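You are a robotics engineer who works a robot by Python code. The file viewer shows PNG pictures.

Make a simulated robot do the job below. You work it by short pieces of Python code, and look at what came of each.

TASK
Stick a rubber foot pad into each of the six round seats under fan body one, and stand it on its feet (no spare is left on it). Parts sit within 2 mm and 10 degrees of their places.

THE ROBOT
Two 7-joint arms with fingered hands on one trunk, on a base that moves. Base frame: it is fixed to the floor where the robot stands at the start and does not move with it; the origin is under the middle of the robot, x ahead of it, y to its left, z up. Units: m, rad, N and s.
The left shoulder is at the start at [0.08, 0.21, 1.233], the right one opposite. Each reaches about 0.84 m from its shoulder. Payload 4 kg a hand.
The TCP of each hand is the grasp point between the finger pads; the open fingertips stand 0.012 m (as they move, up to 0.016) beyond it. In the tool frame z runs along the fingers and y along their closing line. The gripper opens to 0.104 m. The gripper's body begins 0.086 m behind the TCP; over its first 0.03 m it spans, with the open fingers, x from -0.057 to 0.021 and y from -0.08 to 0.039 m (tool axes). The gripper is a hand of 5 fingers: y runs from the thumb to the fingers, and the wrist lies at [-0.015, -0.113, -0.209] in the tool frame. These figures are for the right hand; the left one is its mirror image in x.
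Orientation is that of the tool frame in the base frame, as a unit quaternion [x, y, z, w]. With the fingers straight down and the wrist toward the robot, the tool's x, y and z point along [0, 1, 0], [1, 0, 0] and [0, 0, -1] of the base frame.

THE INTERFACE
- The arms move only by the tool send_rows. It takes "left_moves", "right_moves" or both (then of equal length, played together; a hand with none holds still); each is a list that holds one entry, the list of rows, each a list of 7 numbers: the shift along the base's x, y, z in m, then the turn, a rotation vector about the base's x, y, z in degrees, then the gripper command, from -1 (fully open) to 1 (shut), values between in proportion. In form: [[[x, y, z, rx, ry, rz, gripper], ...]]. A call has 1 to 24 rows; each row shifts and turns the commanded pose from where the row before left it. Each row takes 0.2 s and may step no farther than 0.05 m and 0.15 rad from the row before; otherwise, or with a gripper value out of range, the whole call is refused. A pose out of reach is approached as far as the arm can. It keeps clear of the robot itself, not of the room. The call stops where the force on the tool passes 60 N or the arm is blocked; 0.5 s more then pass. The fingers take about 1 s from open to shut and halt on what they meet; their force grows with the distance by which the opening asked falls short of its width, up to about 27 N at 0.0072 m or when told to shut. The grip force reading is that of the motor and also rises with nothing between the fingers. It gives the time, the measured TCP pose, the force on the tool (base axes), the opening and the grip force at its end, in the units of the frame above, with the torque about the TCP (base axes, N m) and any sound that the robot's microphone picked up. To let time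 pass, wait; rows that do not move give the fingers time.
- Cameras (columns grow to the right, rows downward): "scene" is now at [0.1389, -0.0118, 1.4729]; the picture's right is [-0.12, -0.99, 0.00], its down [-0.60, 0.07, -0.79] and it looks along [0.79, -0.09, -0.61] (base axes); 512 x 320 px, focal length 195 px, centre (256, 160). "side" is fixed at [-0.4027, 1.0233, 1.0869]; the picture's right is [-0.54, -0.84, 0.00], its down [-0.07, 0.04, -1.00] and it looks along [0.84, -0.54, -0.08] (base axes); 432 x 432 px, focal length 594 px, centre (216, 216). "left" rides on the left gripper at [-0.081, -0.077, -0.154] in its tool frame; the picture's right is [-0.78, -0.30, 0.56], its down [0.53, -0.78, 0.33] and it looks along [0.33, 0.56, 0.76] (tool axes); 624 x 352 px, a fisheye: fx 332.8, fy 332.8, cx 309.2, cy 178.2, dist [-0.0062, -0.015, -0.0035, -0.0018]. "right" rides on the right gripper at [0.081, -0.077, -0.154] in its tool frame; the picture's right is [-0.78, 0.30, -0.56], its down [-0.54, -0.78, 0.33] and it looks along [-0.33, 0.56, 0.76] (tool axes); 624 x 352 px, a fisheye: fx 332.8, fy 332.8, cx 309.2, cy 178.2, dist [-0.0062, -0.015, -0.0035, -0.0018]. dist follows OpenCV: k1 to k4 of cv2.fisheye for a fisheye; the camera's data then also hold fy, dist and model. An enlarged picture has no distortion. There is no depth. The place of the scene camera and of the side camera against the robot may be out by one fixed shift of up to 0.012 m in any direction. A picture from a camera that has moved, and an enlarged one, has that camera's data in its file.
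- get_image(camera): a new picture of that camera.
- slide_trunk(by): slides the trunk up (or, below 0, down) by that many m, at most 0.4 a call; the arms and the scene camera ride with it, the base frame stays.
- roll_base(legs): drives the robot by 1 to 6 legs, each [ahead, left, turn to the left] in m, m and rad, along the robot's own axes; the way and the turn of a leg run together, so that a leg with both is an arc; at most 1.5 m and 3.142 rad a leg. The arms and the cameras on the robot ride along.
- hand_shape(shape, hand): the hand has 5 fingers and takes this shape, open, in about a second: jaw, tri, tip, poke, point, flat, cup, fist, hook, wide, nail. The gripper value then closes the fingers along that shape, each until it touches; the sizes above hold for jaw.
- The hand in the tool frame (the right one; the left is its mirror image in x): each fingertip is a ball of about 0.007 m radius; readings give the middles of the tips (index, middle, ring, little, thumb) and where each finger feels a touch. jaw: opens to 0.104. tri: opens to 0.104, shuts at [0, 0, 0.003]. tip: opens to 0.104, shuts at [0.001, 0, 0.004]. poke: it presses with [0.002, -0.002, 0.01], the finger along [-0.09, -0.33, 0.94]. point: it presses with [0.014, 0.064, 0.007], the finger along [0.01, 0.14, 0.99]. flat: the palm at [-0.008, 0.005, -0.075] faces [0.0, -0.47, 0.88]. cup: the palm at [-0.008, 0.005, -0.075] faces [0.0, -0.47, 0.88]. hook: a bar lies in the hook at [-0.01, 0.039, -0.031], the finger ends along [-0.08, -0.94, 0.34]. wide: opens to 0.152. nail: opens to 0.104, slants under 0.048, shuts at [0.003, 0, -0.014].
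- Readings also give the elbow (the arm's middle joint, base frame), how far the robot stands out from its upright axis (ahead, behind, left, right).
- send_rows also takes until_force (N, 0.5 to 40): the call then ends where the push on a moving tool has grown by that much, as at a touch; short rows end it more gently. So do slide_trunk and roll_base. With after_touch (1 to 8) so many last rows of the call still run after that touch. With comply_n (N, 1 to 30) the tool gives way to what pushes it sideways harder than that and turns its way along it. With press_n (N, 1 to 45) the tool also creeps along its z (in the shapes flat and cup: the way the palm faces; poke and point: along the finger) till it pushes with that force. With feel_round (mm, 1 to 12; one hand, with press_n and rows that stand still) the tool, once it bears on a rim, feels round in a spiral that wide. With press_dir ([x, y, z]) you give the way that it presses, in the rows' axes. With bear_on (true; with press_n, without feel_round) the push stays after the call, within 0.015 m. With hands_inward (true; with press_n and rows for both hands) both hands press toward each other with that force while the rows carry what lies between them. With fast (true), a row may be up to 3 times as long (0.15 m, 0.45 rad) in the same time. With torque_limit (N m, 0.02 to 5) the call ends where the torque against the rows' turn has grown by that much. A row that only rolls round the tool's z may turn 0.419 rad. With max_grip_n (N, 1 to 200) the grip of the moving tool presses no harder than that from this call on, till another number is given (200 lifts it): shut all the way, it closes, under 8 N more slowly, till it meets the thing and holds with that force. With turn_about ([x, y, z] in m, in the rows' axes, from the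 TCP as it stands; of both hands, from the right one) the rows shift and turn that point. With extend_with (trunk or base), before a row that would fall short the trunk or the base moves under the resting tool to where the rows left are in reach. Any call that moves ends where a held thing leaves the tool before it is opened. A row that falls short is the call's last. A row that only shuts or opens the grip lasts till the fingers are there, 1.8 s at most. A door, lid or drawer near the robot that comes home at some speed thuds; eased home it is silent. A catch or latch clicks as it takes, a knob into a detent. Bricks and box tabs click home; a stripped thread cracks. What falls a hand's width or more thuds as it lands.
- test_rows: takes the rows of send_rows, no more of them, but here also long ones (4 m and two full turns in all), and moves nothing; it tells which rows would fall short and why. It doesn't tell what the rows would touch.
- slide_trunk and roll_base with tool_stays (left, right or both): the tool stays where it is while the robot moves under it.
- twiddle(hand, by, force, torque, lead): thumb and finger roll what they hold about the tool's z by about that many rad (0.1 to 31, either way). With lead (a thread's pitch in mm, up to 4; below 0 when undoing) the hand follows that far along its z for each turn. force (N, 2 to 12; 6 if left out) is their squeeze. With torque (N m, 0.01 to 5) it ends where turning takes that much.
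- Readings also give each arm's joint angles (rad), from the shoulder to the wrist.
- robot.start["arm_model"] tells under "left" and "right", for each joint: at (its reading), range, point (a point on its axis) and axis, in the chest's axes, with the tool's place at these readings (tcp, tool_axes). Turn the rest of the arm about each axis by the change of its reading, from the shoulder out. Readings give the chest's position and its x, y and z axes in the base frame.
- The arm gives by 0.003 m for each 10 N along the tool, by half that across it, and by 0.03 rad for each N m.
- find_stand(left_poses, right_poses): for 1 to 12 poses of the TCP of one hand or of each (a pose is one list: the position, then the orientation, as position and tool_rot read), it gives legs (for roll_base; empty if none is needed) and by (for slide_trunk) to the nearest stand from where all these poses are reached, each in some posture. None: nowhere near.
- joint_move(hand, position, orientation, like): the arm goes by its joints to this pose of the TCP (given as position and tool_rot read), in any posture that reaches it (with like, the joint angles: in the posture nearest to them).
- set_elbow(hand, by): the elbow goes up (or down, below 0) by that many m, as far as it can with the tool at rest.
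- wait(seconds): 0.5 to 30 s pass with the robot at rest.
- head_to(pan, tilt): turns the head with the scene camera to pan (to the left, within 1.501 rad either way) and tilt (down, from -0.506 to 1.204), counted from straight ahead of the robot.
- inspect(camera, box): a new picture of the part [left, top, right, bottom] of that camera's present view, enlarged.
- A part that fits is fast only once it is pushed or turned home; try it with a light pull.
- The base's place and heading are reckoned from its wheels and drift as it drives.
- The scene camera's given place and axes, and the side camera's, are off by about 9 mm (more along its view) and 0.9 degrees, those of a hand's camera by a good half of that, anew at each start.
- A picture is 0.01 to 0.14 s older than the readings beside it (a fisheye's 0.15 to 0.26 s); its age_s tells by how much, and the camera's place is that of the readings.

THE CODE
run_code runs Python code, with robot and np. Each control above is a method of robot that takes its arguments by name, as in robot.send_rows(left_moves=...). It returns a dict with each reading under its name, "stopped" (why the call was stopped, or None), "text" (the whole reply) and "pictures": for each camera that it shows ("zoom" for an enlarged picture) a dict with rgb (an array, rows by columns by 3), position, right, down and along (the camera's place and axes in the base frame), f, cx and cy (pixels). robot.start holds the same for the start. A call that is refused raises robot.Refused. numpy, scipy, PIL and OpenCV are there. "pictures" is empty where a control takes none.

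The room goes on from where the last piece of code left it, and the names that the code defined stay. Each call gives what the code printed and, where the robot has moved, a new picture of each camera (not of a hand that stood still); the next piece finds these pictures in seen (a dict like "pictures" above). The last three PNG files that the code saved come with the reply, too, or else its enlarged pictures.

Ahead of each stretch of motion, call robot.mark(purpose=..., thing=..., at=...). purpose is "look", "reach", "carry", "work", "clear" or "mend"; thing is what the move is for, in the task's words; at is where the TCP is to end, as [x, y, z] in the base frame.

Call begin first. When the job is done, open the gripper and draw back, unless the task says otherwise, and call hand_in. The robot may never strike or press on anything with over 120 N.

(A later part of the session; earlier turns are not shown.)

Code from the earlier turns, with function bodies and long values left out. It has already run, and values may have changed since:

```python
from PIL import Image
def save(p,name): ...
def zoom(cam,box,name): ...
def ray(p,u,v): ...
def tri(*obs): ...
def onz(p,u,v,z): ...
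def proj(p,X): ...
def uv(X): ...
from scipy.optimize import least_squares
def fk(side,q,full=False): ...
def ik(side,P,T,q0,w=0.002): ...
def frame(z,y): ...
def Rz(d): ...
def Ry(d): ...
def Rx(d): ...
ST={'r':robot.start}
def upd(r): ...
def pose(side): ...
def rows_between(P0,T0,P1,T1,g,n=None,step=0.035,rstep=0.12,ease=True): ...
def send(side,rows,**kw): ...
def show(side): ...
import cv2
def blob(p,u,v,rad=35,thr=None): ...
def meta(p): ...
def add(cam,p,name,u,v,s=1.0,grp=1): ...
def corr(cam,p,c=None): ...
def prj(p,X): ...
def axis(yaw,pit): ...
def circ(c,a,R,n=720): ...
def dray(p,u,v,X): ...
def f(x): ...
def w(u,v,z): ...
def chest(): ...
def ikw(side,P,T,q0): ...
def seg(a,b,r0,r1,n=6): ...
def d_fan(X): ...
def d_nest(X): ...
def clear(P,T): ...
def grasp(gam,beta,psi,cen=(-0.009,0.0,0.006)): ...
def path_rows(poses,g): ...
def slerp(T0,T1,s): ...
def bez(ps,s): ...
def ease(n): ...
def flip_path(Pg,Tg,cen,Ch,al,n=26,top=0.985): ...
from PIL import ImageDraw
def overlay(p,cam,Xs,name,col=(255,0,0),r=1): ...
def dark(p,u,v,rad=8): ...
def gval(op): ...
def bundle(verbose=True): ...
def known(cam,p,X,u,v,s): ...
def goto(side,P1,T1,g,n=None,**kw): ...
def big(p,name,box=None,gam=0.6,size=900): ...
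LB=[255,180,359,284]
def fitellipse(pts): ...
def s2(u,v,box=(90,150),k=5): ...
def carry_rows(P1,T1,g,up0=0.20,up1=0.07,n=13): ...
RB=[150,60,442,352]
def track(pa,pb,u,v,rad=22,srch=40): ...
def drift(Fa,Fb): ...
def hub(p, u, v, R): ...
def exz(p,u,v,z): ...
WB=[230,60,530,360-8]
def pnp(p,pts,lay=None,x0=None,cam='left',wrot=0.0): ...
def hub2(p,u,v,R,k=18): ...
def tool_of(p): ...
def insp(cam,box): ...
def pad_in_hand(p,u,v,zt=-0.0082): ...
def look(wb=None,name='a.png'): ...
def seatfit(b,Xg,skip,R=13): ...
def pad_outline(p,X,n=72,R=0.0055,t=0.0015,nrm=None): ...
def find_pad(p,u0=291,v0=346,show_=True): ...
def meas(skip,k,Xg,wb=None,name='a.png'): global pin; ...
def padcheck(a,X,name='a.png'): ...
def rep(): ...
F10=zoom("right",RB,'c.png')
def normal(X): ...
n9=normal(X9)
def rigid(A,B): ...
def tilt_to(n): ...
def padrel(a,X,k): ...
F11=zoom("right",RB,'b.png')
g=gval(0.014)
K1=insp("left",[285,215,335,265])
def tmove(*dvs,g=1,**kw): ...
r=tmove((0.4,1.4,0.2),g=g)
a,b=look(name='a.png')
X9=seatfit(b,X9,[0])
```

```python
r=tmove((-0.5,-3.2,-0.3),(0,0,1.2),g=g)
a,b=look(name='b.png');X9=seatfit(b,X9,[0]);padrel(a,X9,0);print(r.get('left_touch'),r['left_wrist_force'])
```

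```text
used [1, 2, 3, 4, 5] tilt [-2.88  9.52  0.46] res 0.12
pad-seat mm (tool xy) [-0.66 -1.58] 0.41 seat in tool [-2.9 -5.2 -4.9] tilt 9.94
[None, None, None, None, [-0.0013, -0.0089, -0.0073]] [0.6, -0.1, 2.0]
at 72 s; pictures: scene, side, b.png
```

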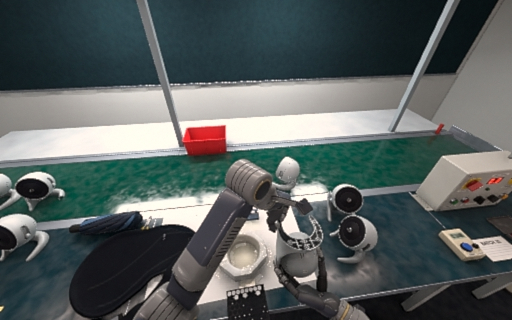

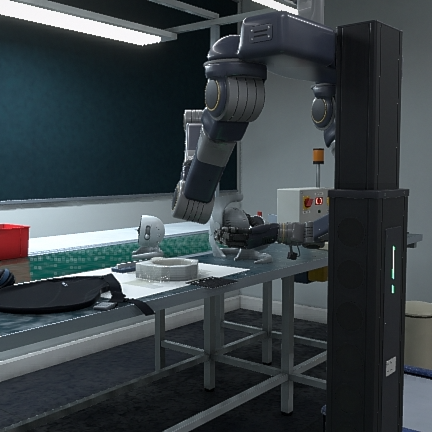

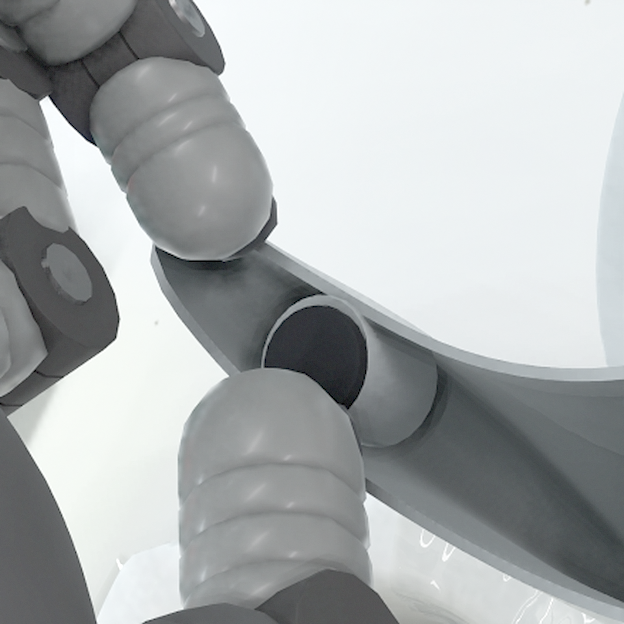

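```python
g2=gval(0.020)
r=tmove((0,0,-2.5),g=g)
r=tmove((-0.3,-0.5,-1.0),(0,0,0),g=g2)
a,b=look(name='b.png');X9=seatfit(b,X9,[0]);Y=padrel(a,X9,0);print(r.get('left_touch'),r['left_wrist_force'])
K1=insp("left",[285,215,335,265]);big(K1,'a.png',size=900,gam=0.5)
```

```text
used [1, 2, 3, 4, 5] tilt [-2.77  9.7   0.3 ] res 0.14
pad-seat mm (tool xy) [-0.64 -1.64] 0.4 seat in tool [-3.5 -3.6 -4.3] tilt 10.09
None [-1.3, 0.0, 0.6]
at 73 s; pictures: scene, left, side, b.png, a.png
```

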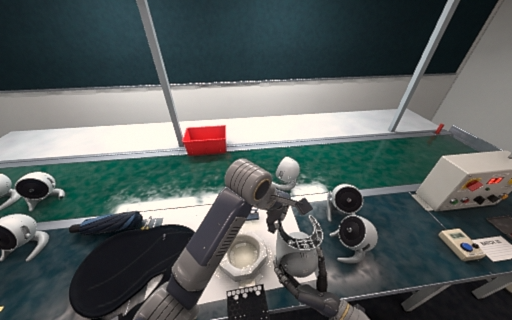

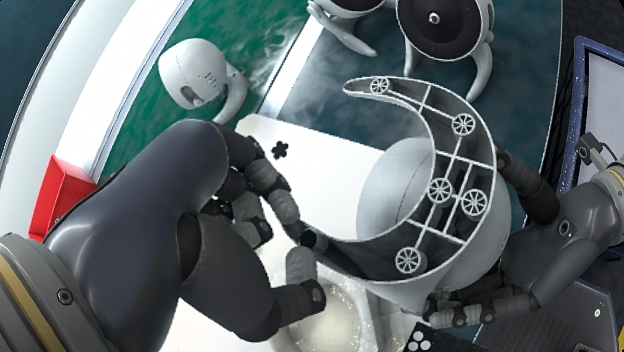

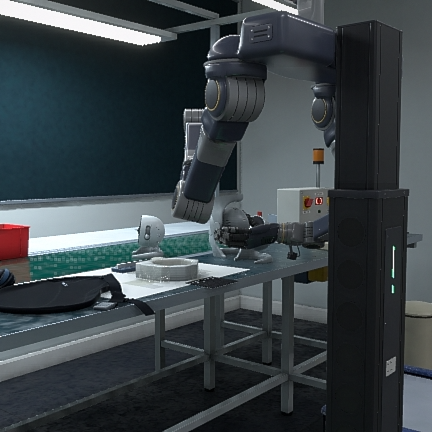

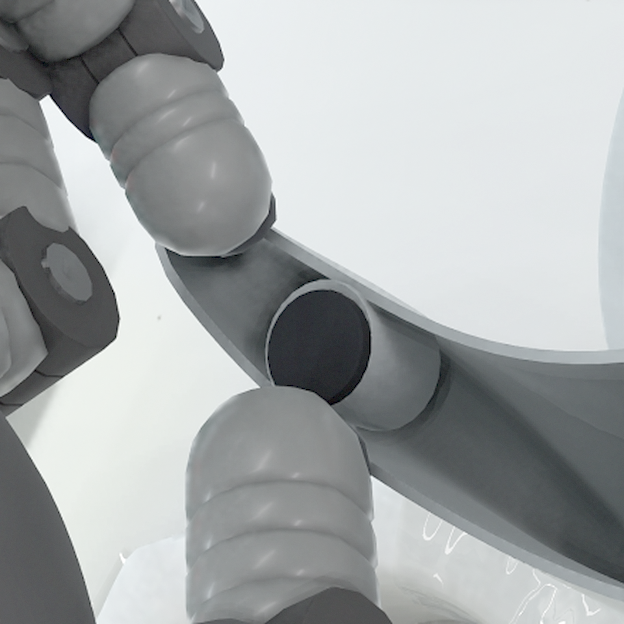

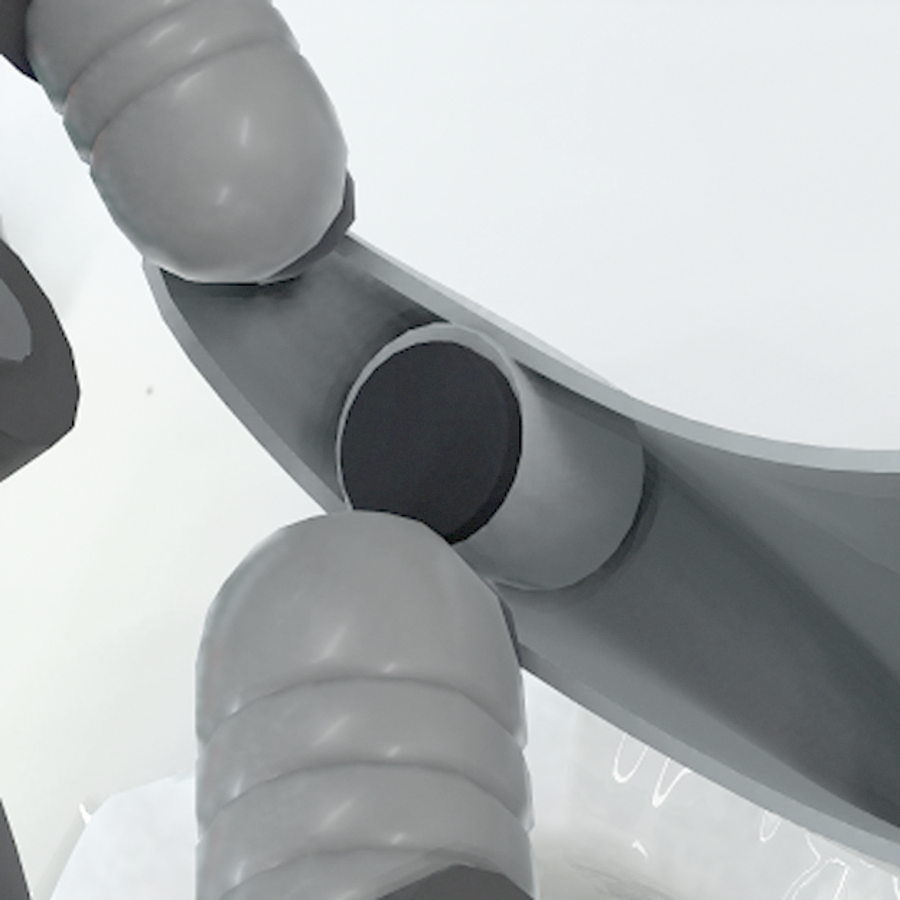

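```python
print(r['left_opening'],r['left_fingertips'])
r=tmove((-0.6,-0.3,1.6),(0,0,0),g=g2)
a,b=look(name='b.png');X9=seatfit(b,X9,[0]);Y=padrel(a,X9,0);print(r.get('left_touch'),r['left_wrist_force'],r['left_opening'])
```

```text
0.0192 [[-0.0036, 0.0173, -0.0132], [0.0095, -0.0035, -0.0472], [0.025, -0.0066, -0.0569], [0.0359, -0.0098, -0.0618], [-0.003, -0.0182, -0.0147]]
used [1, 2, 3, 4, 5] tilt [-2.74  9.7   0.32] res 0.1
pad-seat mm (tool xy) [-0.68 -1.73] 0.39 seat in tool [-3.3 -2.8 -3.1] tilt 10.08
None [-0.6, 0.2, -0.2] 0.0192
at 73 s; pictures: scene, side, b.png
```

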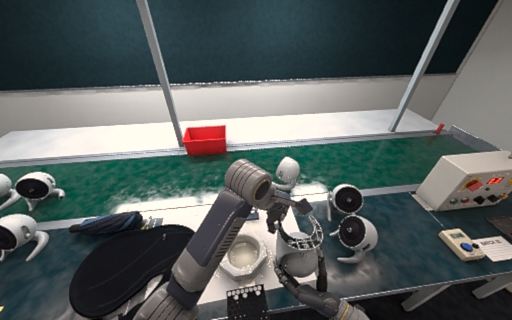

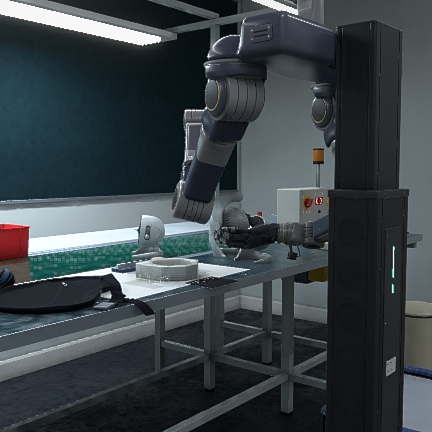

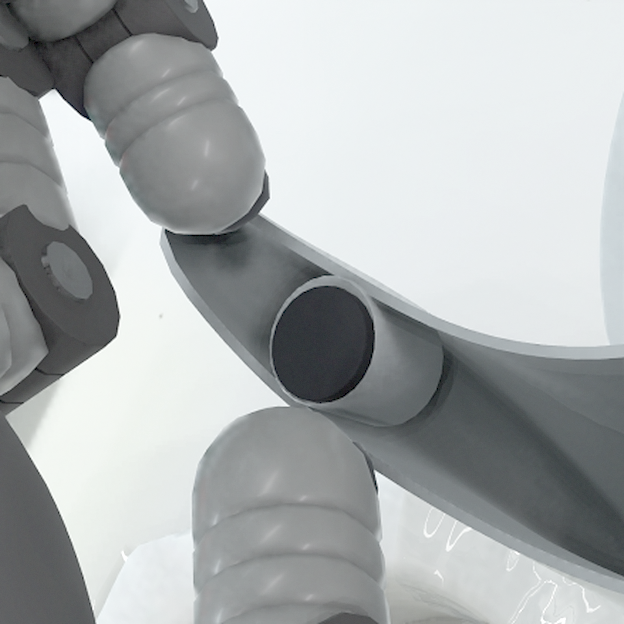

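```python
def look(wb=None,name='a.png',wait=True):
    if wait: upd(robot.wait(seconds=0.5))
    a=insp("left",LB);big(a,name,size=624,gam=0.5);b=insp("left",wb or WB);return a,b
a,b=look(name='b.png');X9=seatfit(b,X9,[0]);Y=padrel(a,X9,0);r=ST['r'];print(r.get('left_touch'),r['left_wrist_force'],r['left_opening'])
```

```text
used [1, 2, 3, 4, 5] tilt [-2.69  9.67  0.33] res 0.1
pad-seat mm (tool xy) [-0.71 -1.68] 0.4 seat in tool [-2.6 -2.4 -4.8] tilt 10.04
None [0.2, -1.0, 1.2] 0.0192
at 74 s; pictures: scene, side, b.png
```

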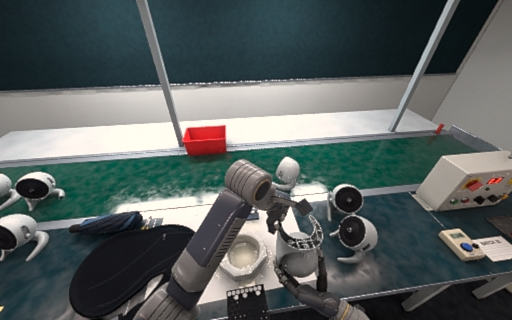

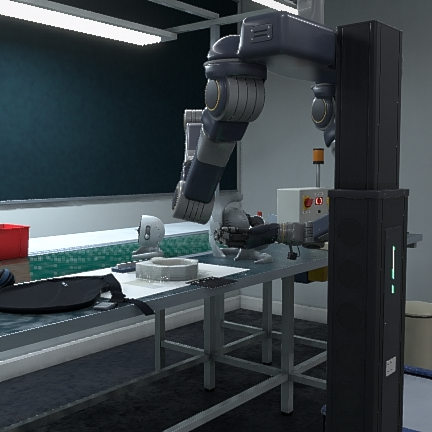

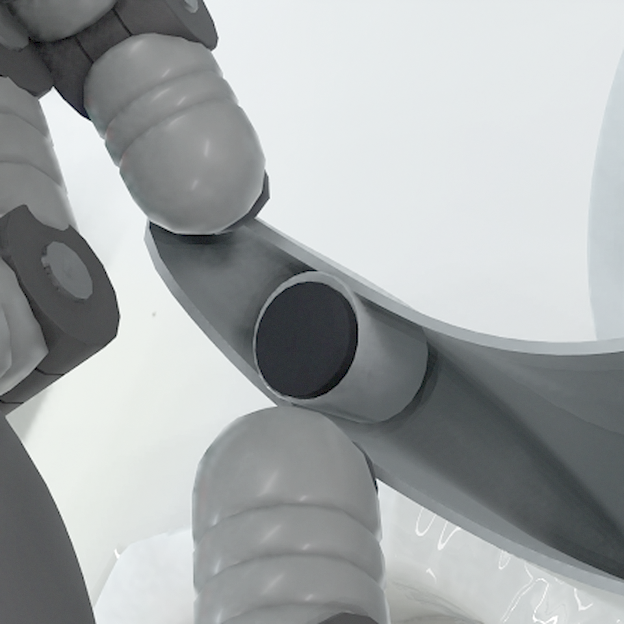

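```python
def edgefit(p,X0,n,R0,sign,mask=None,fitR=True,span=5,N=90,cam='left'):
    # fit a circle in the plane through X0 with normal n to the edges; sign=+1: brighter outside
    q=corr(cam,p);im=np.log(cv2.GaussianBlur(np.array(p['rgb']).astype('float32').mean(2),(0,0),0.9)+4)
    e1=np.cross([0,1.,0],n);e1/=np.linalg.norm(e1);e2=np.cross(n,e1);t=np.linspace(0,2*np.pi,N,endpoint=False)
    D=np.outer(np.cos(t),e1)+np.outer(np.sin(t),e2);c=np.zeros(2);R=R0
    for it,sp in enumerate((span,span*.5,span*.3)):
        rr=np.linspace(-sp,sp,41)*1e-4*2;C=X0+c[0]*e1+c[1]*e2;pts=[];ws=[]
        for d in D:
            uvp=prj(q,C+np.outer(R+rr,d));
            if mask is not None and not mask(uvp[20]-prj(q,C)):continue
            s_=cv2.remap(im,uvp[:,0].astype('float32')[None],uvp[:,1].astype('float32')[None],cv2.INTER_LINEAR)[0]
            g_=np.gradient(s_)*sign;k=np.argmax(g_[2:-2])+2
            pts.append(c+(R+rr[k])*np.array([d@e1,d@e2]));ws.append(g_[k])
        pts=np.array(pts)*1000
        s=least_squares(lambda x:np.linalg.norm(pts-x[:2],axis=1)-(x[2] if fitR else R0*1000),np.r_[c*1000,R*1000],loss='cauchy',f_scale=0.08)
        c=s.x[:2]/1000;R=s.x[2]/1000 if fitR else R0
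    return X0+c[0]*e1+c[1]*e2,R,float(np.median(np.abs(s.fun)))
n9=normal(X9);P,T=tool_of(a)
KS=insp("left",[405,160,490,230]);big(KS,'b.png',size=624,gam=.8)
for k in (2,3):
    h=hub2(KS,*prj(corr('left',KS),X9[k]),30,10);o_,d_=ray(corr('left',KS),*h[:2]);Hh=o_+d_*((X9[k]-o_)@n9)/(d_@n9)
    C,R,e=edgefit(KS,X9[k],n9,0.0062,-1);print(k,'hub',(T.T@(Hh-X9[k])*1000).round(2),'rim',(T.T@(C-X9[k])*1000).round(2),R,e,T.T@d_)
K1=insp("left",[285,215,335,265])
C,R,e=edgefit(K1,X9[0],n9,0.0062,-1,mask=lambda d:d[0]<15,span=4);print('rim0',(T.T@(C-X9[0])*1000).round(2),R,e)
C2,R2,e=edgefit(K1,X9[0]+n9*0.0019+T@[-.0006,-.0013,0],n9,0.0055,1,mask=lambda d:d[0]<-0.33*d[1],span=4);print('pad top',(T.T@(C2-X9[0])*1000).round(2),R2,e)
C3,R3,e=edgefit(K1,X9[0]+n9*0.0004+T@[-.0006,-.0013,0],n9,0.0055,1,mask=lambda d:d[0]>-0.33*d[1],span=4);print('pad bottom',(T.T@(C3-X9[0])*1000).round(2),R3,e)
im=Image.fromarray(np.array(K1['rgb']).astype('uint8')).point(lambda v:int(255*(v/255)**.5)).crop((200,180,440,420)).resize((960,960),Image.BICUBIC);d_=ImageDraw.Draw(im);q=corr('left',K1)
for CC,RR,col in((C,R,'lime'),(C2,R2,'red'),(C3,R3,'yellow')):
    for x_,y_ in (prj(q,circ(CC,n9,RR,50))-[200,180]+.5)*4-.5:d_.ellipse([x_-1,y_-1,x_+1,y_+1],fill=col)
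im.save('a.png')
```

```text
2 hub [-0.05 -0.13 -0.  ] rim [-0.04  0.01  0.  ] 0.006267042703074527 0.034356760537336495 [0.0478 0.3805 0.9235]
3 hub [-0.04 -0.07 -0.  ] rim [-0.08  0.07  0.  ] 0.0062847034575106596 0.04208924299084682 [-0.0226  0.3016  0.9532]
rim0 [ 0.03 -0.34 -0.  ] 0.006468044365005085 0.025310288140685255
pad top [-0.46 -1.25 -1.9 ] 0.005502770271404531 0.028521099440699693
pad bottom [-0.41 -1.21 -0.4 ] 0.005508063574157123 0.019780032919256563
at 74 s; pictures: b.png, a.png
```

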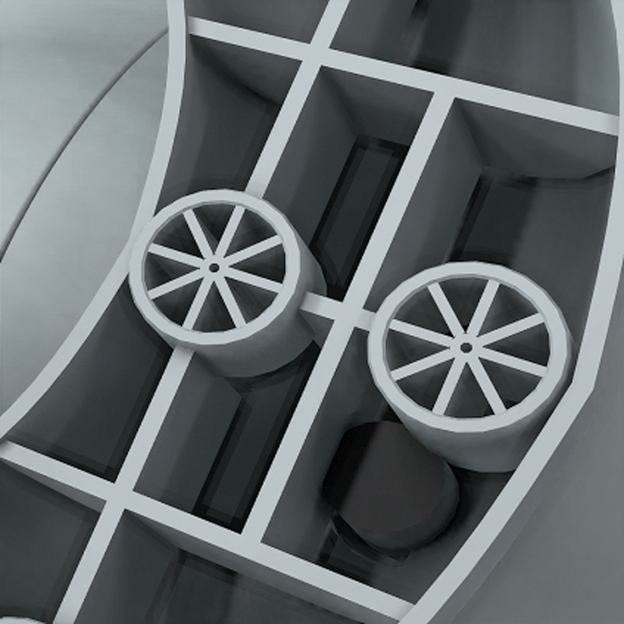

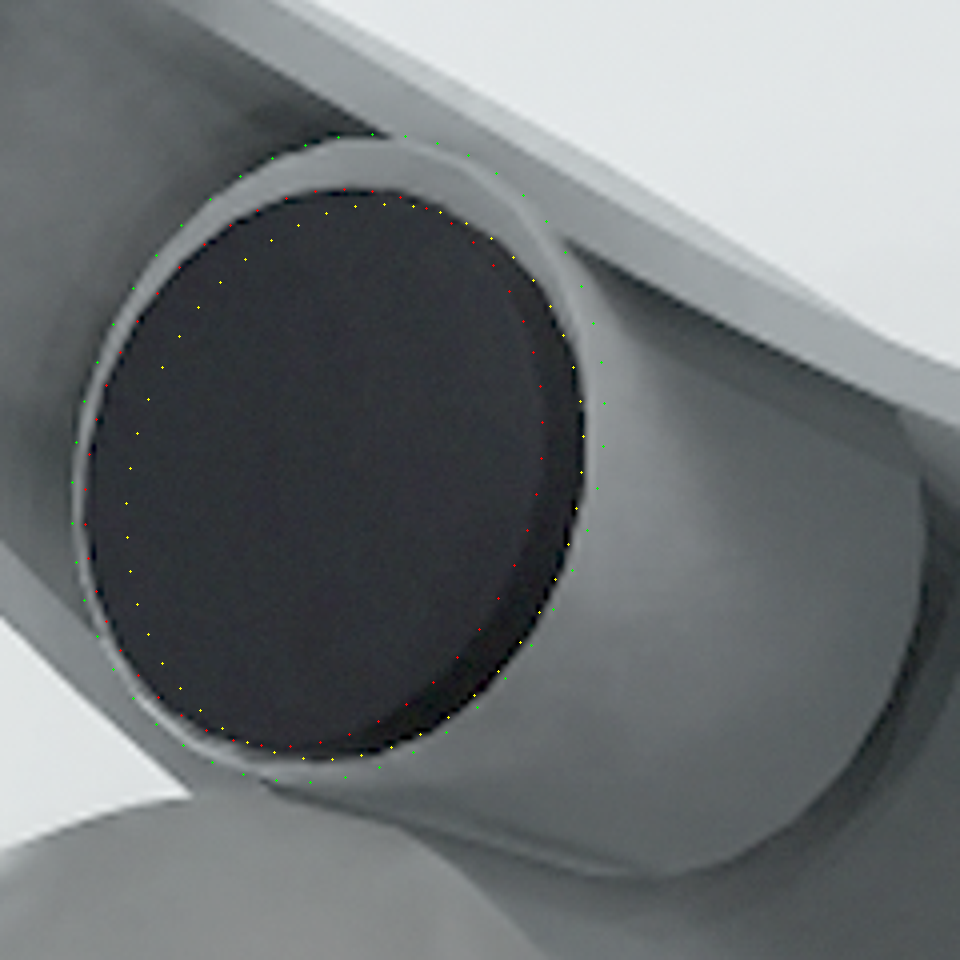

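```python
r=tmove((0,0.4,0.7),g=g2)
r=send('left',[[0,0,0,0,0,0,1]],max_grip_n=3)
print(r['left_opening'],r.get('left_touch'),r['left_grip_force'])
a,b=look(name='b.png');X9=seatfit(b,X9,[0]);Y=padrel(a,X9,0)
r=tmove((0.2,0.6,-1.5),g=1)
a,b=look(name='a.png');X9=seatfit(b,X9,[0]);Y=padrel(a,X9,0);r=ST['r'];print(r.get('left_touch'),r['left_wrist_force'],r['left_opening'])
```

```text
0.0048 [[-0.0046, 0.0036, -0.0064], None, None, None, [-0.0054, -0.0086, -0.0072]] 3.1
used [1, 2, 3, 4, 5] tilt [-2.62  9.68  0.45] res 0.12
pad-seat mm (tool xy) [-0.62 -1.56] 0.41 seat in tool [-2.4 -3.9 -5.1] tilt 10.03
used [1, 2, 3, 4, 5] tilt [-2.38  9.7   0.41] res 0.11
pad-seat mm (tool xy) [-0.64 -1.52] 0.4 seat in tool [-2.1 -3.4 -4.5] tilt 9.99
[[-0.005, 0.0022, -0.0066], None, None, None, [-0.0049, -0.0096, -0.0067]] [-1.2, -0.2, 0.2] 0.0037
at 81 s; pictures: scene, left, side, b.png, a.png
```

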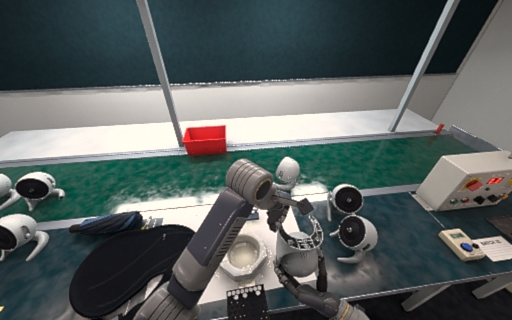

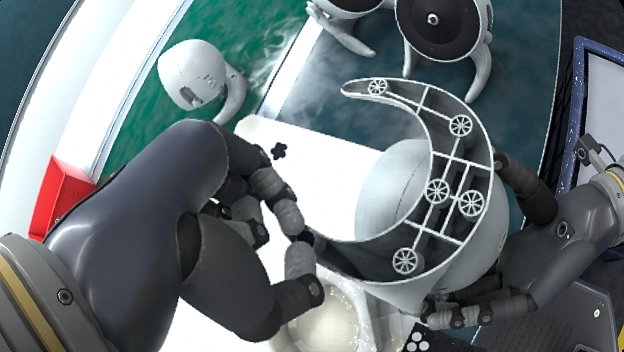

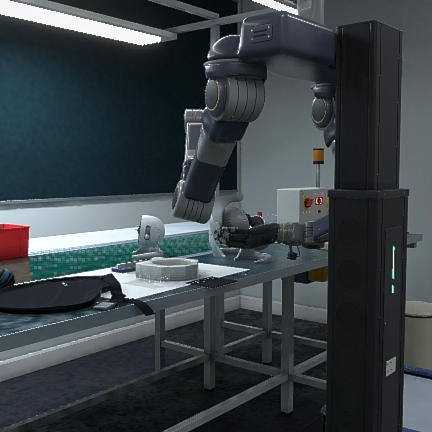

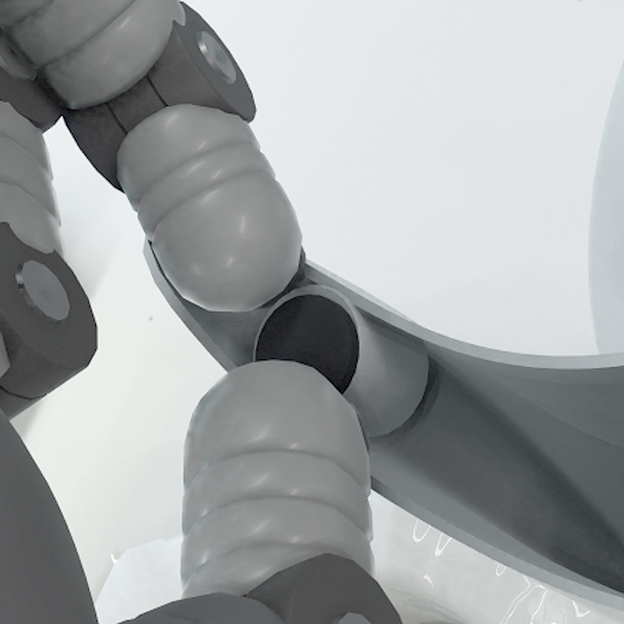

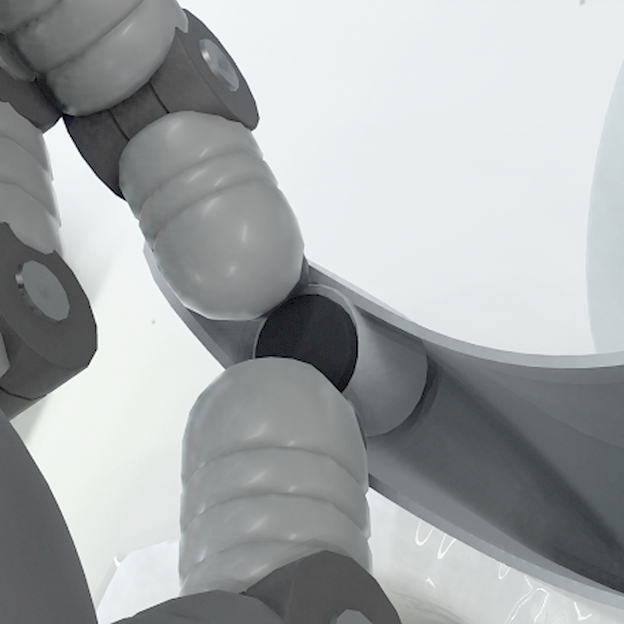

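```python
def full(a,X,k):
    Y=padrel(a,X,k);r=ST['r'];print('  n',normal(X).round(4),'touch',r.get('left_touch'),'F',r.get('left_mean force'),r.get('right_mean force'),r['left_opening'],r['clock'])
F13=insp("right",RB)
r=tmove((0,0.3,-1.2),g=1)
a,b=look(name='a.png');F14=insp("right",RB);X9=seatfit(b,X9,[0]);full(a,X9,0);print(track(F13,F14,321,406),track(F13,F14,157,540))
```

```text
used [1, 2, 3, 4, 5] tilt [-2.54  9.97  0.28] res 0.14
pad-seat mm (tool xy) [ 0.48 -0.28] 0.48 seat in tool [-2.5 -4.1 -3. ] tilt 10.29
  n [0.173  0.0445 0.9839] touch [[-0.0044, 0.0013, -0.007], None, None, None, [-0.004, -0.0095, -0.0069]] F [0.01, 0.13, -0.2] [0.35, 0.15, -3.25] 0.0035 82.2
[0.73 0.45 0.99] [-0.29  0.19  0.98]
at 82 s; pictures: scene, side, a.png
```

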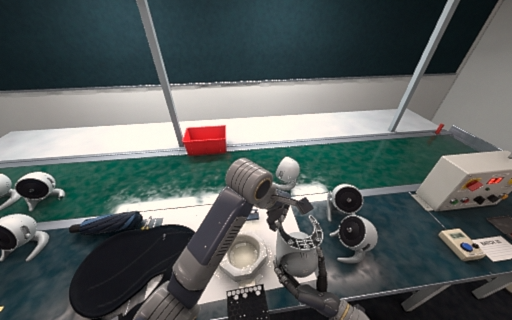

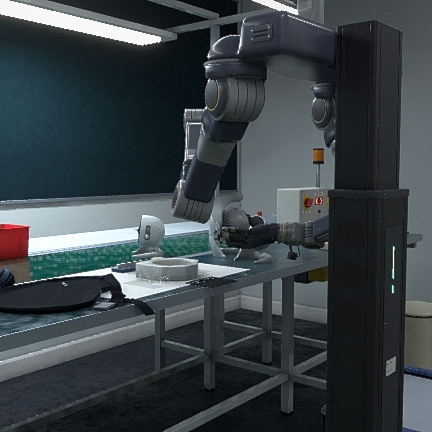

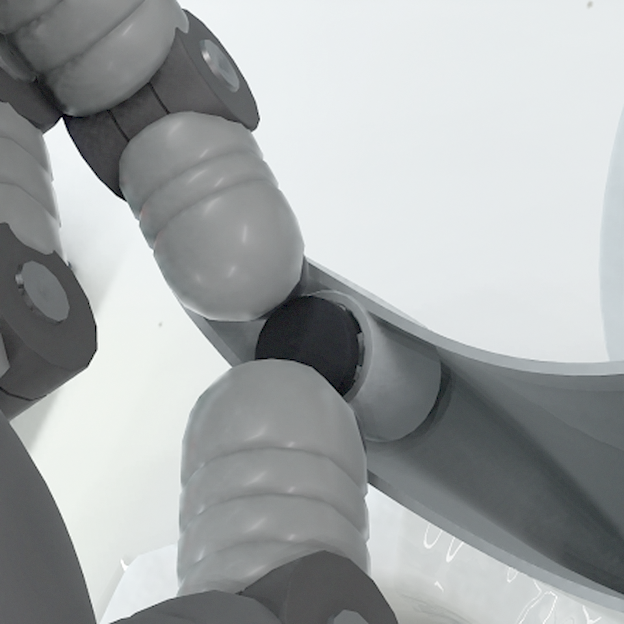

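```python
def padfit(a,X,k,hb=0.0004):
    # offset of the pad from seat k, if its underside is hb above the hub level
    n=normal(X);P,T=tool_of(a);q=corr('left',a);u,v,sc=find_pad(a,*prj(q,X[k]+n*(hb+.00075)))
    o,d=ray(q,u,v);Y=o+d*((X[k]+n*(hb+.00075)-o)@n)/(d@n)
    C2,_,e2=edgefit(a,Y+n*.00075,n,0.0055,1,mask=lambda d:d[0]<-0.33*d[1] and d[1]<3,span=3,fitR=False)
    C3,_,e3=edgefit(a,Y-n*.00075,n,0.0055,1,mask=lambda d:d[0]>-0.33*d[1] and d[1]<15,span=3,fitR=False)
    o2=(T.T@(C2-X[k])*1000)[:2];o3=(T.T@(C3-X[k])*1000)[:2];off=(o2+o3)/2
    st=T.T@(X[k]-P)*1000
    print('pad-seat',off.round(2),'(top',o2.round(2),'bot',o3.round(2),'coarse',(T.T@(Y-X[k])*1000)[:2].round(2),') seat in tool',st.round(1),'tilt',np.degrees(np.arccos(n[2])).round(2),'px',(float(u),float(v)))
    return off,st
padfit(a,X9,0,0.0019)
r=tmove((0,0.5,1.2),g=1)
a,b=look(name='a.png');X9=seatfit(b,X9,[0]);padfit(a,X9,0,0.0007);r=ST['r'];print(r.get('left_mean force'),r.get('left_touch'))
```

```text
pad-seat [-0.17 -0.95] (top [ 0.16 -0.68] bot [-0.5  -1.22] coarse [-0.39 -0.99] ) seat in tool [-2.5 -4.1 -3. ] tilt 10.29 px (310.16861501262315, 353.70130196228536)
used [1, 2, 3, 4, 5] tilt [-2.69  9.95  0.27] res 0.11
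pad-seat [-0.36  0.58] (top [-0.31  0.73] bot [-0.42  0.42] coarse [-0.53  0.28] ) seat in tool [-1.8 -5.1 -3.6] tilt 10.31 px (307.9663161649181, 355.6848022094234)
[0.25, -0.28, 0.26] [[-0.0046, 0.0024, -0.0072], None, None, None, [-0.0036, -0.0092, -0.007]]
at 83 s; pictures: scene, side, a.png
```

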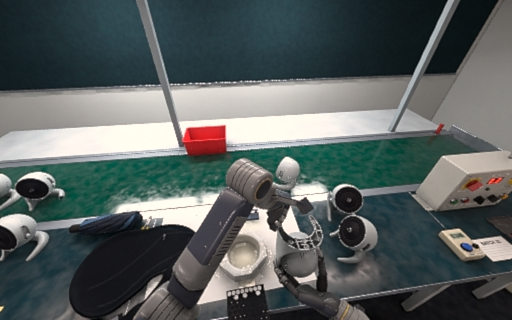

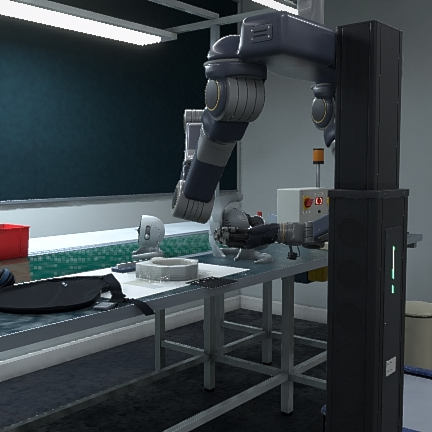

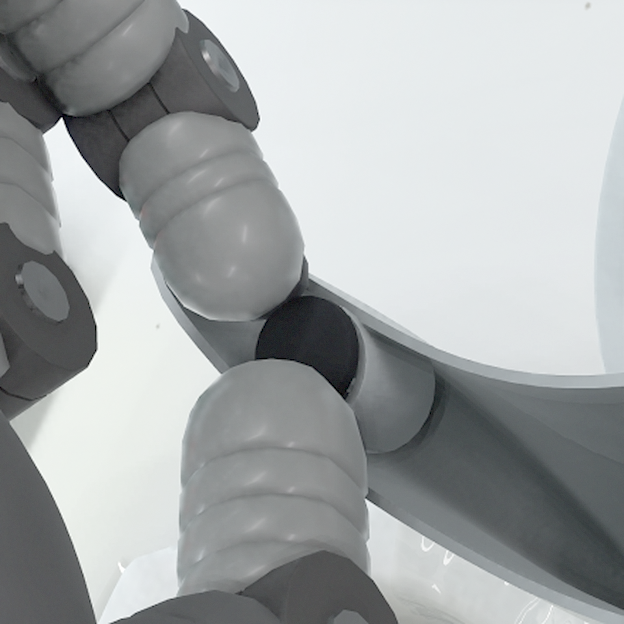

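```python
g=gval(0.016)
r=tmove((0.5,0,0.6),(0,0,0),g=1)
r=send('left',[[0,0,0,0,0,0,gval(0.009)],[0,0,0,0,0,0,g]])
a,b=look(name='a.png');X9=seatfit(b,X9,[0]);padfit(a,X9,0);r=ST['r'];print(r.get('left_mean force'),r.get('left_touch'))
```

```text
used [1, 2, 3, 4, 5] tilt [-3.35  8.86 -0.12] res 0.13
pad-seat [0.07 1.54] (top [0.08 1.53] bot [0.06 1.55] coarse [-0.11  1.11] ) seat in tool [-2.6 -6.5 -4.8] tilt 9.47 px (307.70266219326334, 358.06991025051235)
[0.19, -0.43, -0.07] None
at 86 s; pictures: scene, left, side, a.png
```

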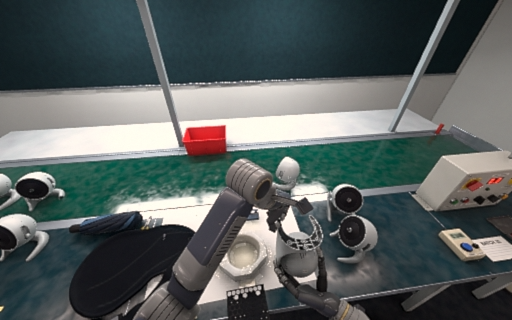

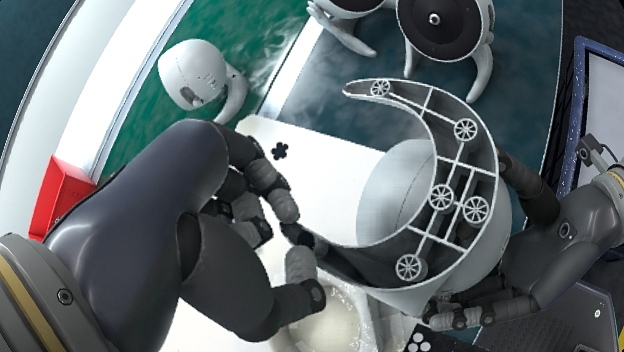

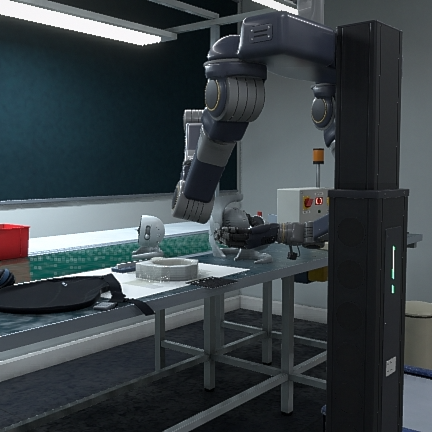

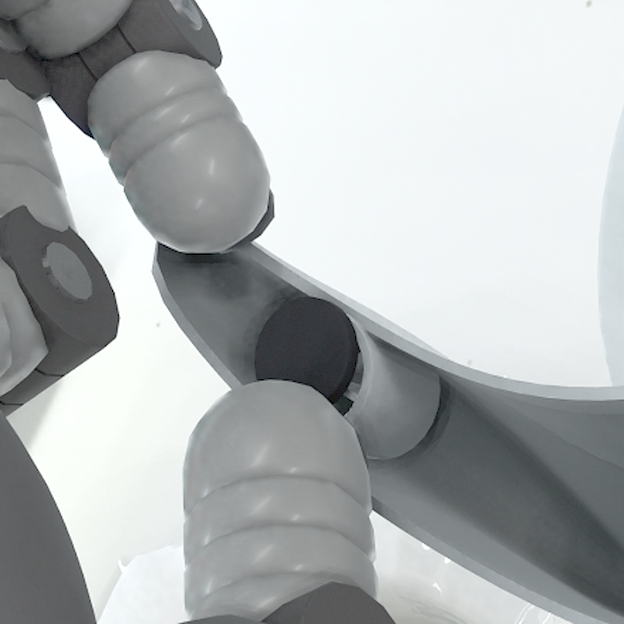

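```python
F15=insp("right",RB)
for nm,Fx in (('F10',F10),('F11',F11),('F13',F13),('F14',F14),('F15',F15)):
    print(nm,'led',track(F11,Fx,320,409),'tip',track(F11,Fx,160,546),'bg',track(F11,Fx,450,60),'index',track(F11,Fx,436,155),'thumb',track(F11,Fx,295,525))
show('right')
```

```text
F10 led [ 1.06 -6.55  0.99] tip [-4.26 -8.56  0.93] bg [ 0.19 -0.63  0.99] index [ 3.31 -3.04  0.98] thumb [-2.15 -6.5   0.96]
F11 led [0. 0. 1.] tip [-0.  0.  1.] bg [-0.  0.  1.] index [ 0.   -0.01  1.  ] thumb [-0.   -0.02  1.  ]
F13 led [ 0.23 -3.05  0.99] tip [-9.02 -4.62  0.94] bg [ 0.42 -2.18  0.99] index [ 1.92 -0.88  0.99] thumb [-2.96 -2.79  0.97]
F14 led [ 0.96 -2.61  0.99] tip [-8.96 -4.38  0.92] bg [ 0.2  -0.62  0.99] index [ 1.89 -0.91  0.99] thumb [-2.63 -2.36  0.95]
F15 led [2.46 0.43 0.98] tip [-1.9  -0.45  0.98] bg [ 0.23 -0.65  0.99] index [ 0.65 -0.96  1.  ] thumb [2.07 0.02 0.97]
right {'position': [1.0335, 0.0636, 0.9201], 'tool_rot': [-0.267, 0.445, -0.057, 0.853], 'wrist_force': [0.0, 1.0, -2.6], 'mean force': [0.37, 0.11, -3.27], 'ft_torque': [-0.03, 0.0, -0.01], 'opening': 0.1008, 'grip_force': 27.0, 'shape': 'wide', 'fingertips': [[0.0067, 0.0632, -0.0009], [-0.0097, 0.0596, 0.0039], [-0.0269, 0.0631, -0.002], [-0.0438, 0.0575, -0.0195], [-0.0011, -0.0555, 0.0029]], 'touch': [[0.0073, 0.0588, 0.0005], [-0.0101, 0.0557, 0.0038], [-0.0248, 0.0605, -0.0037], None, [-0.0001, -0.0498, -0.0036]], 'joint angles': [0.414, -0.503, 0.087, 1.717, 1.817, -1.239, 1.986], 'elbow': [0.5941, -0.0575, 0.9783]}
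at 86 s; pictures: 301_zoom.png
```

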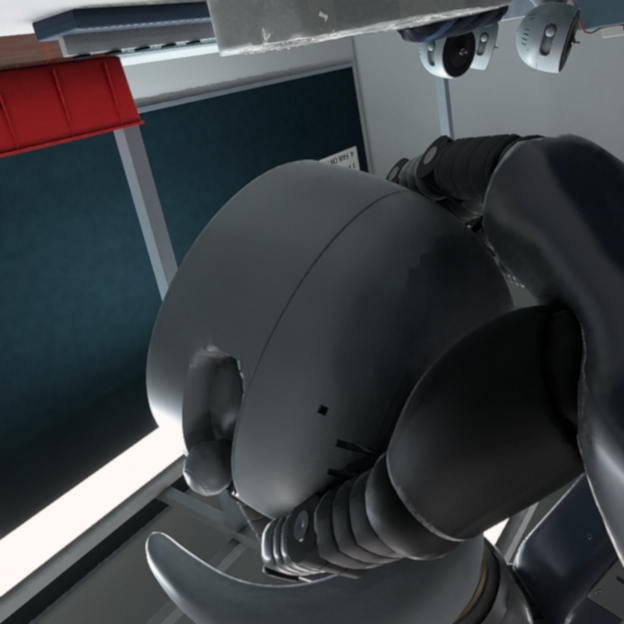

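```python
r=send('left',[[0,0,0,0,0,0,1]],max_grip_n=3)
print(r['left_opening'],r.get('left_touch'))
r=tmove((0,-1.4,0),(0,0,0),g=1)
a,b=look(name='a.png');X9=seatfit(b,X9,[0]);padfit(a,X9,0);r=ST['r'];print(r.get('left_mean force'),r.get('left_touch'),r['left_opening'])
```

```text
0.0001 None
used [1, 2, 3, 4, 5] tilt [-2.91  9.56  0.24] res 0.14
pad-seat [-0.3  -1.58] (top [-0.1  -1.45] bot [-0.5  -1.71] coarse [-0.39 -1.67] ) seat in tool [-2.6 -3.5 -4.1] tilt 9.99 px (313.6296666367617, 355.6045256409922)
[-0.15, 0.12, -0.21] None 0.0001
at 88 s; pictures: scene, left, side, a.png
```

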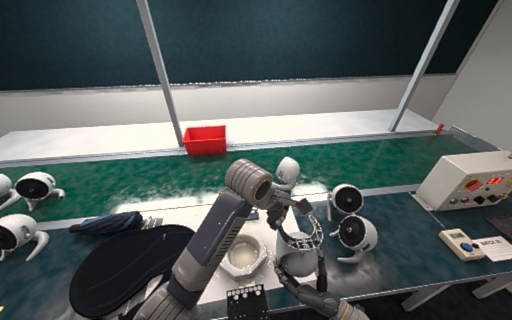

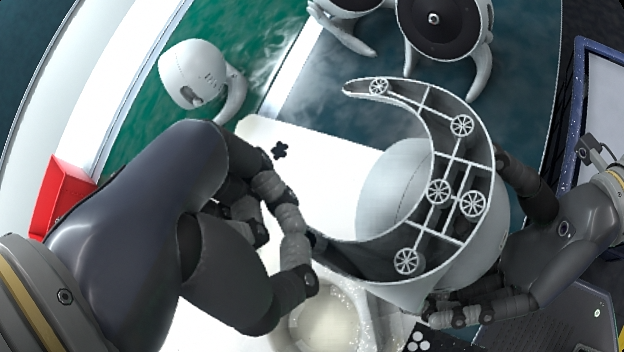

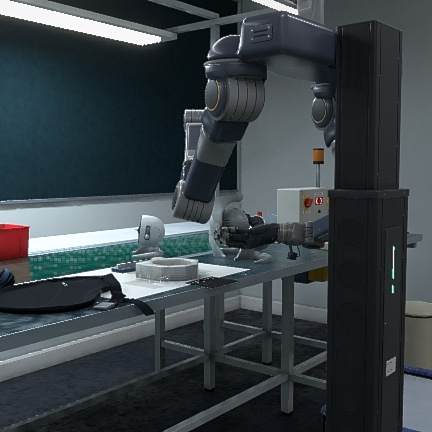

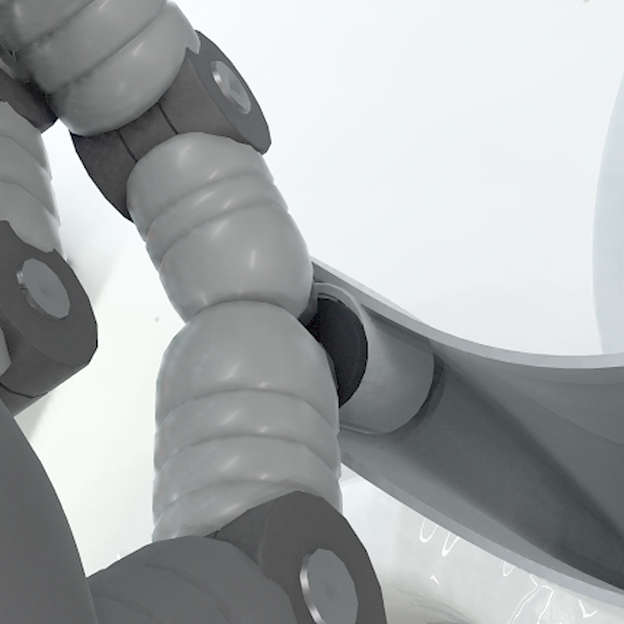

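```python
g=gval(0.017)
r=send('left',[[0,0,0,0,0,0,g]])
r=tmove((0.2,-0.6,1.3),g=g)
a,b=look(name='a.png');X9=seatfit(b,X9,[0]);off,st=padfit(a,X9,0);r=ST['r'];print(r.get('left_mean force'),r.get('left_touch'),r['left_opening'])
```

```text
used [1, 2, 3, 4, 5] tilt [-2.91  9.67  0.14] res 0.14
pad-seat [-0.46 -1.77] (top [-0.48 -1.78] bot [-0.44 -1.76] coarse [-0.66 -1.97] ) seat in tool [-2.7 -2.9 -5.7] tilt 10.1 px (305.9686391314912, 347.64393813679004)
[-0.1, -0.06, 0.49] None 0.0165
at 90 s; pictures: scene, left, side, a.png
```

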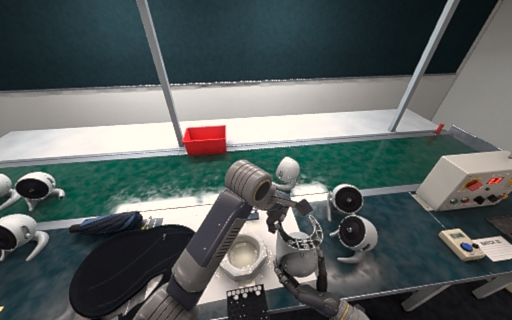

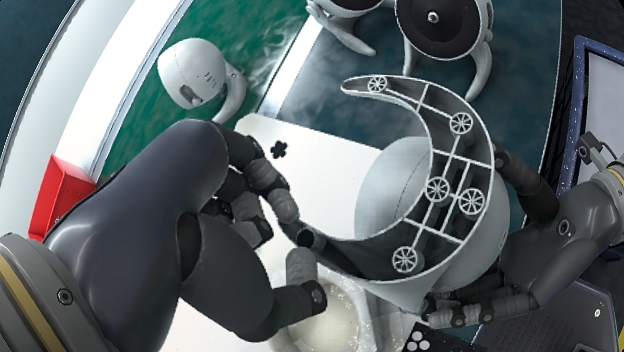

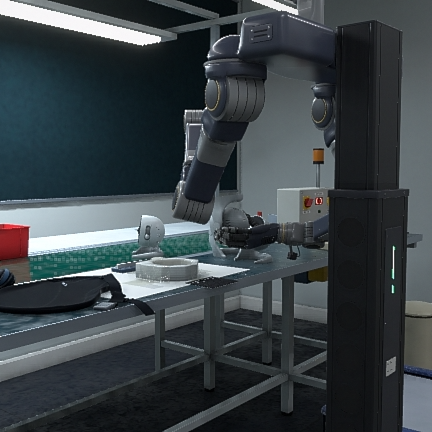

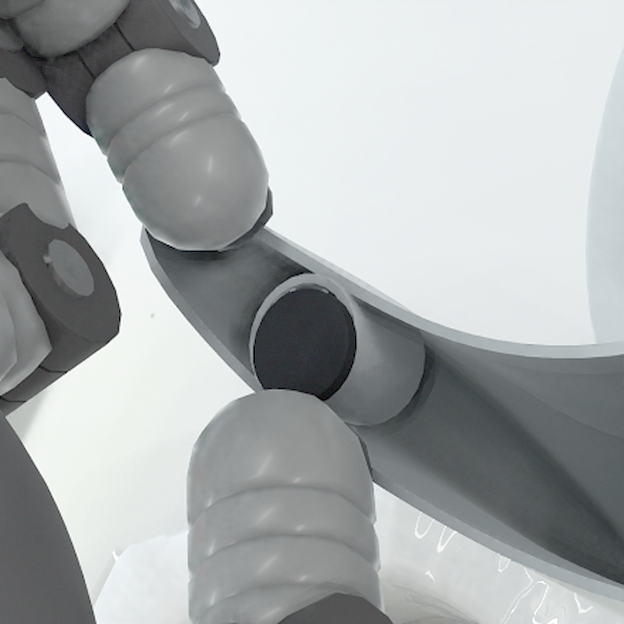

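```python
r=tmove((0,0.7,-0.1),g=g)
r=send('left',[[0,0,0,0,0,0,1]],max_grip_n=3)
a,b=look(name='a.png');X9=seatfit(b,X9,[0]);off,st=padfit(a,X9,0);r=ST['r'];print(r.get('left_mean force'),r.get('left_touch'),r['left_opening'])
```

```text
used [1, 2, 3, 4, 5] tilt [-3.2   8.87  0.58] res 0.11
pad-seat [-0.42  0.5 ] (top [-0.45  0.47] bot [-0.38  0.52] coarse [-0.5   0.16] ) seat in tool [-2.7 -5.1 -5. ] tilt 9.43 px (309.7327968796361, 350.52128109079985)
[0.67, -0.29, 1.34] [[-0.0044, 0.0024, -0.0062], None, None, None, [-0.0063, -0.0084, -0.0082]] 0.0029
at 92 s; pictures: scene, left, side, a.png
```

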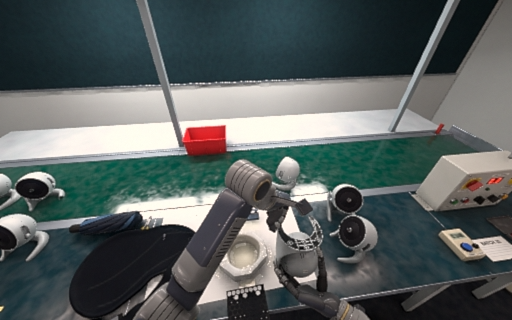

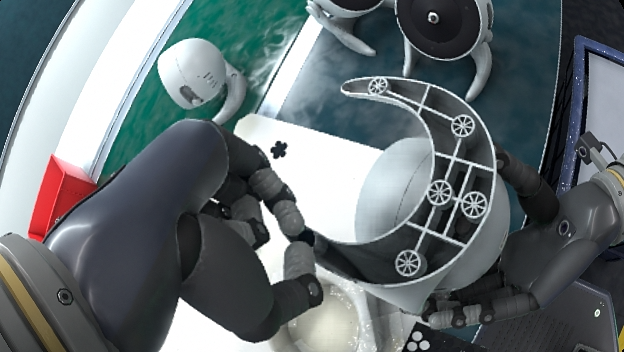

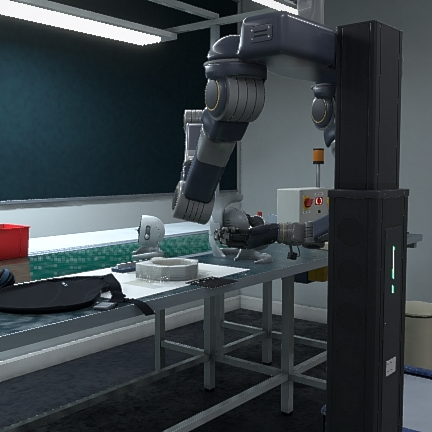

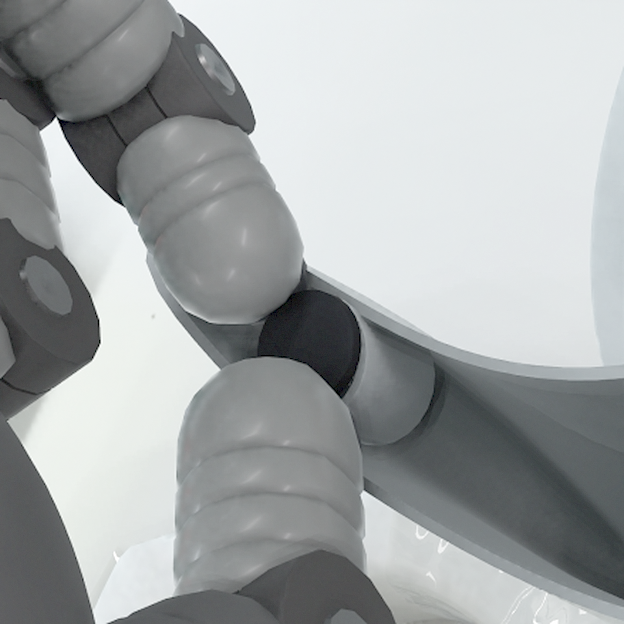

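```python
g=gval(0.016)
r=send('left',[[0,0,0,0,0,0,g]])
a,b=look(name='a.png');X9=seatfit(b,X9,[0]);off,st=padfit(a,X9,0);r=ST['r'];print(r.get('left_mean force'),r.get('left_touch'),r['left_opening'])
```

```text
used [1, 2, 3, 4, 5] tilt [-2.91  9.58  0.17] res 0.14
pad-seat [-0.5  0.5] (top [-0.54  0.54] bot [-0.45  0.45] coarse [-0.55  0.15] ) seat in tool [-2.8 -2.9 -6. ] tilt 10.01 px (298.40137074465446, 327.7806146363934)
[-0.18, -0.15, 0.11] None 0.0165
at 94 s; pictures: scene, left, side, a.png
```

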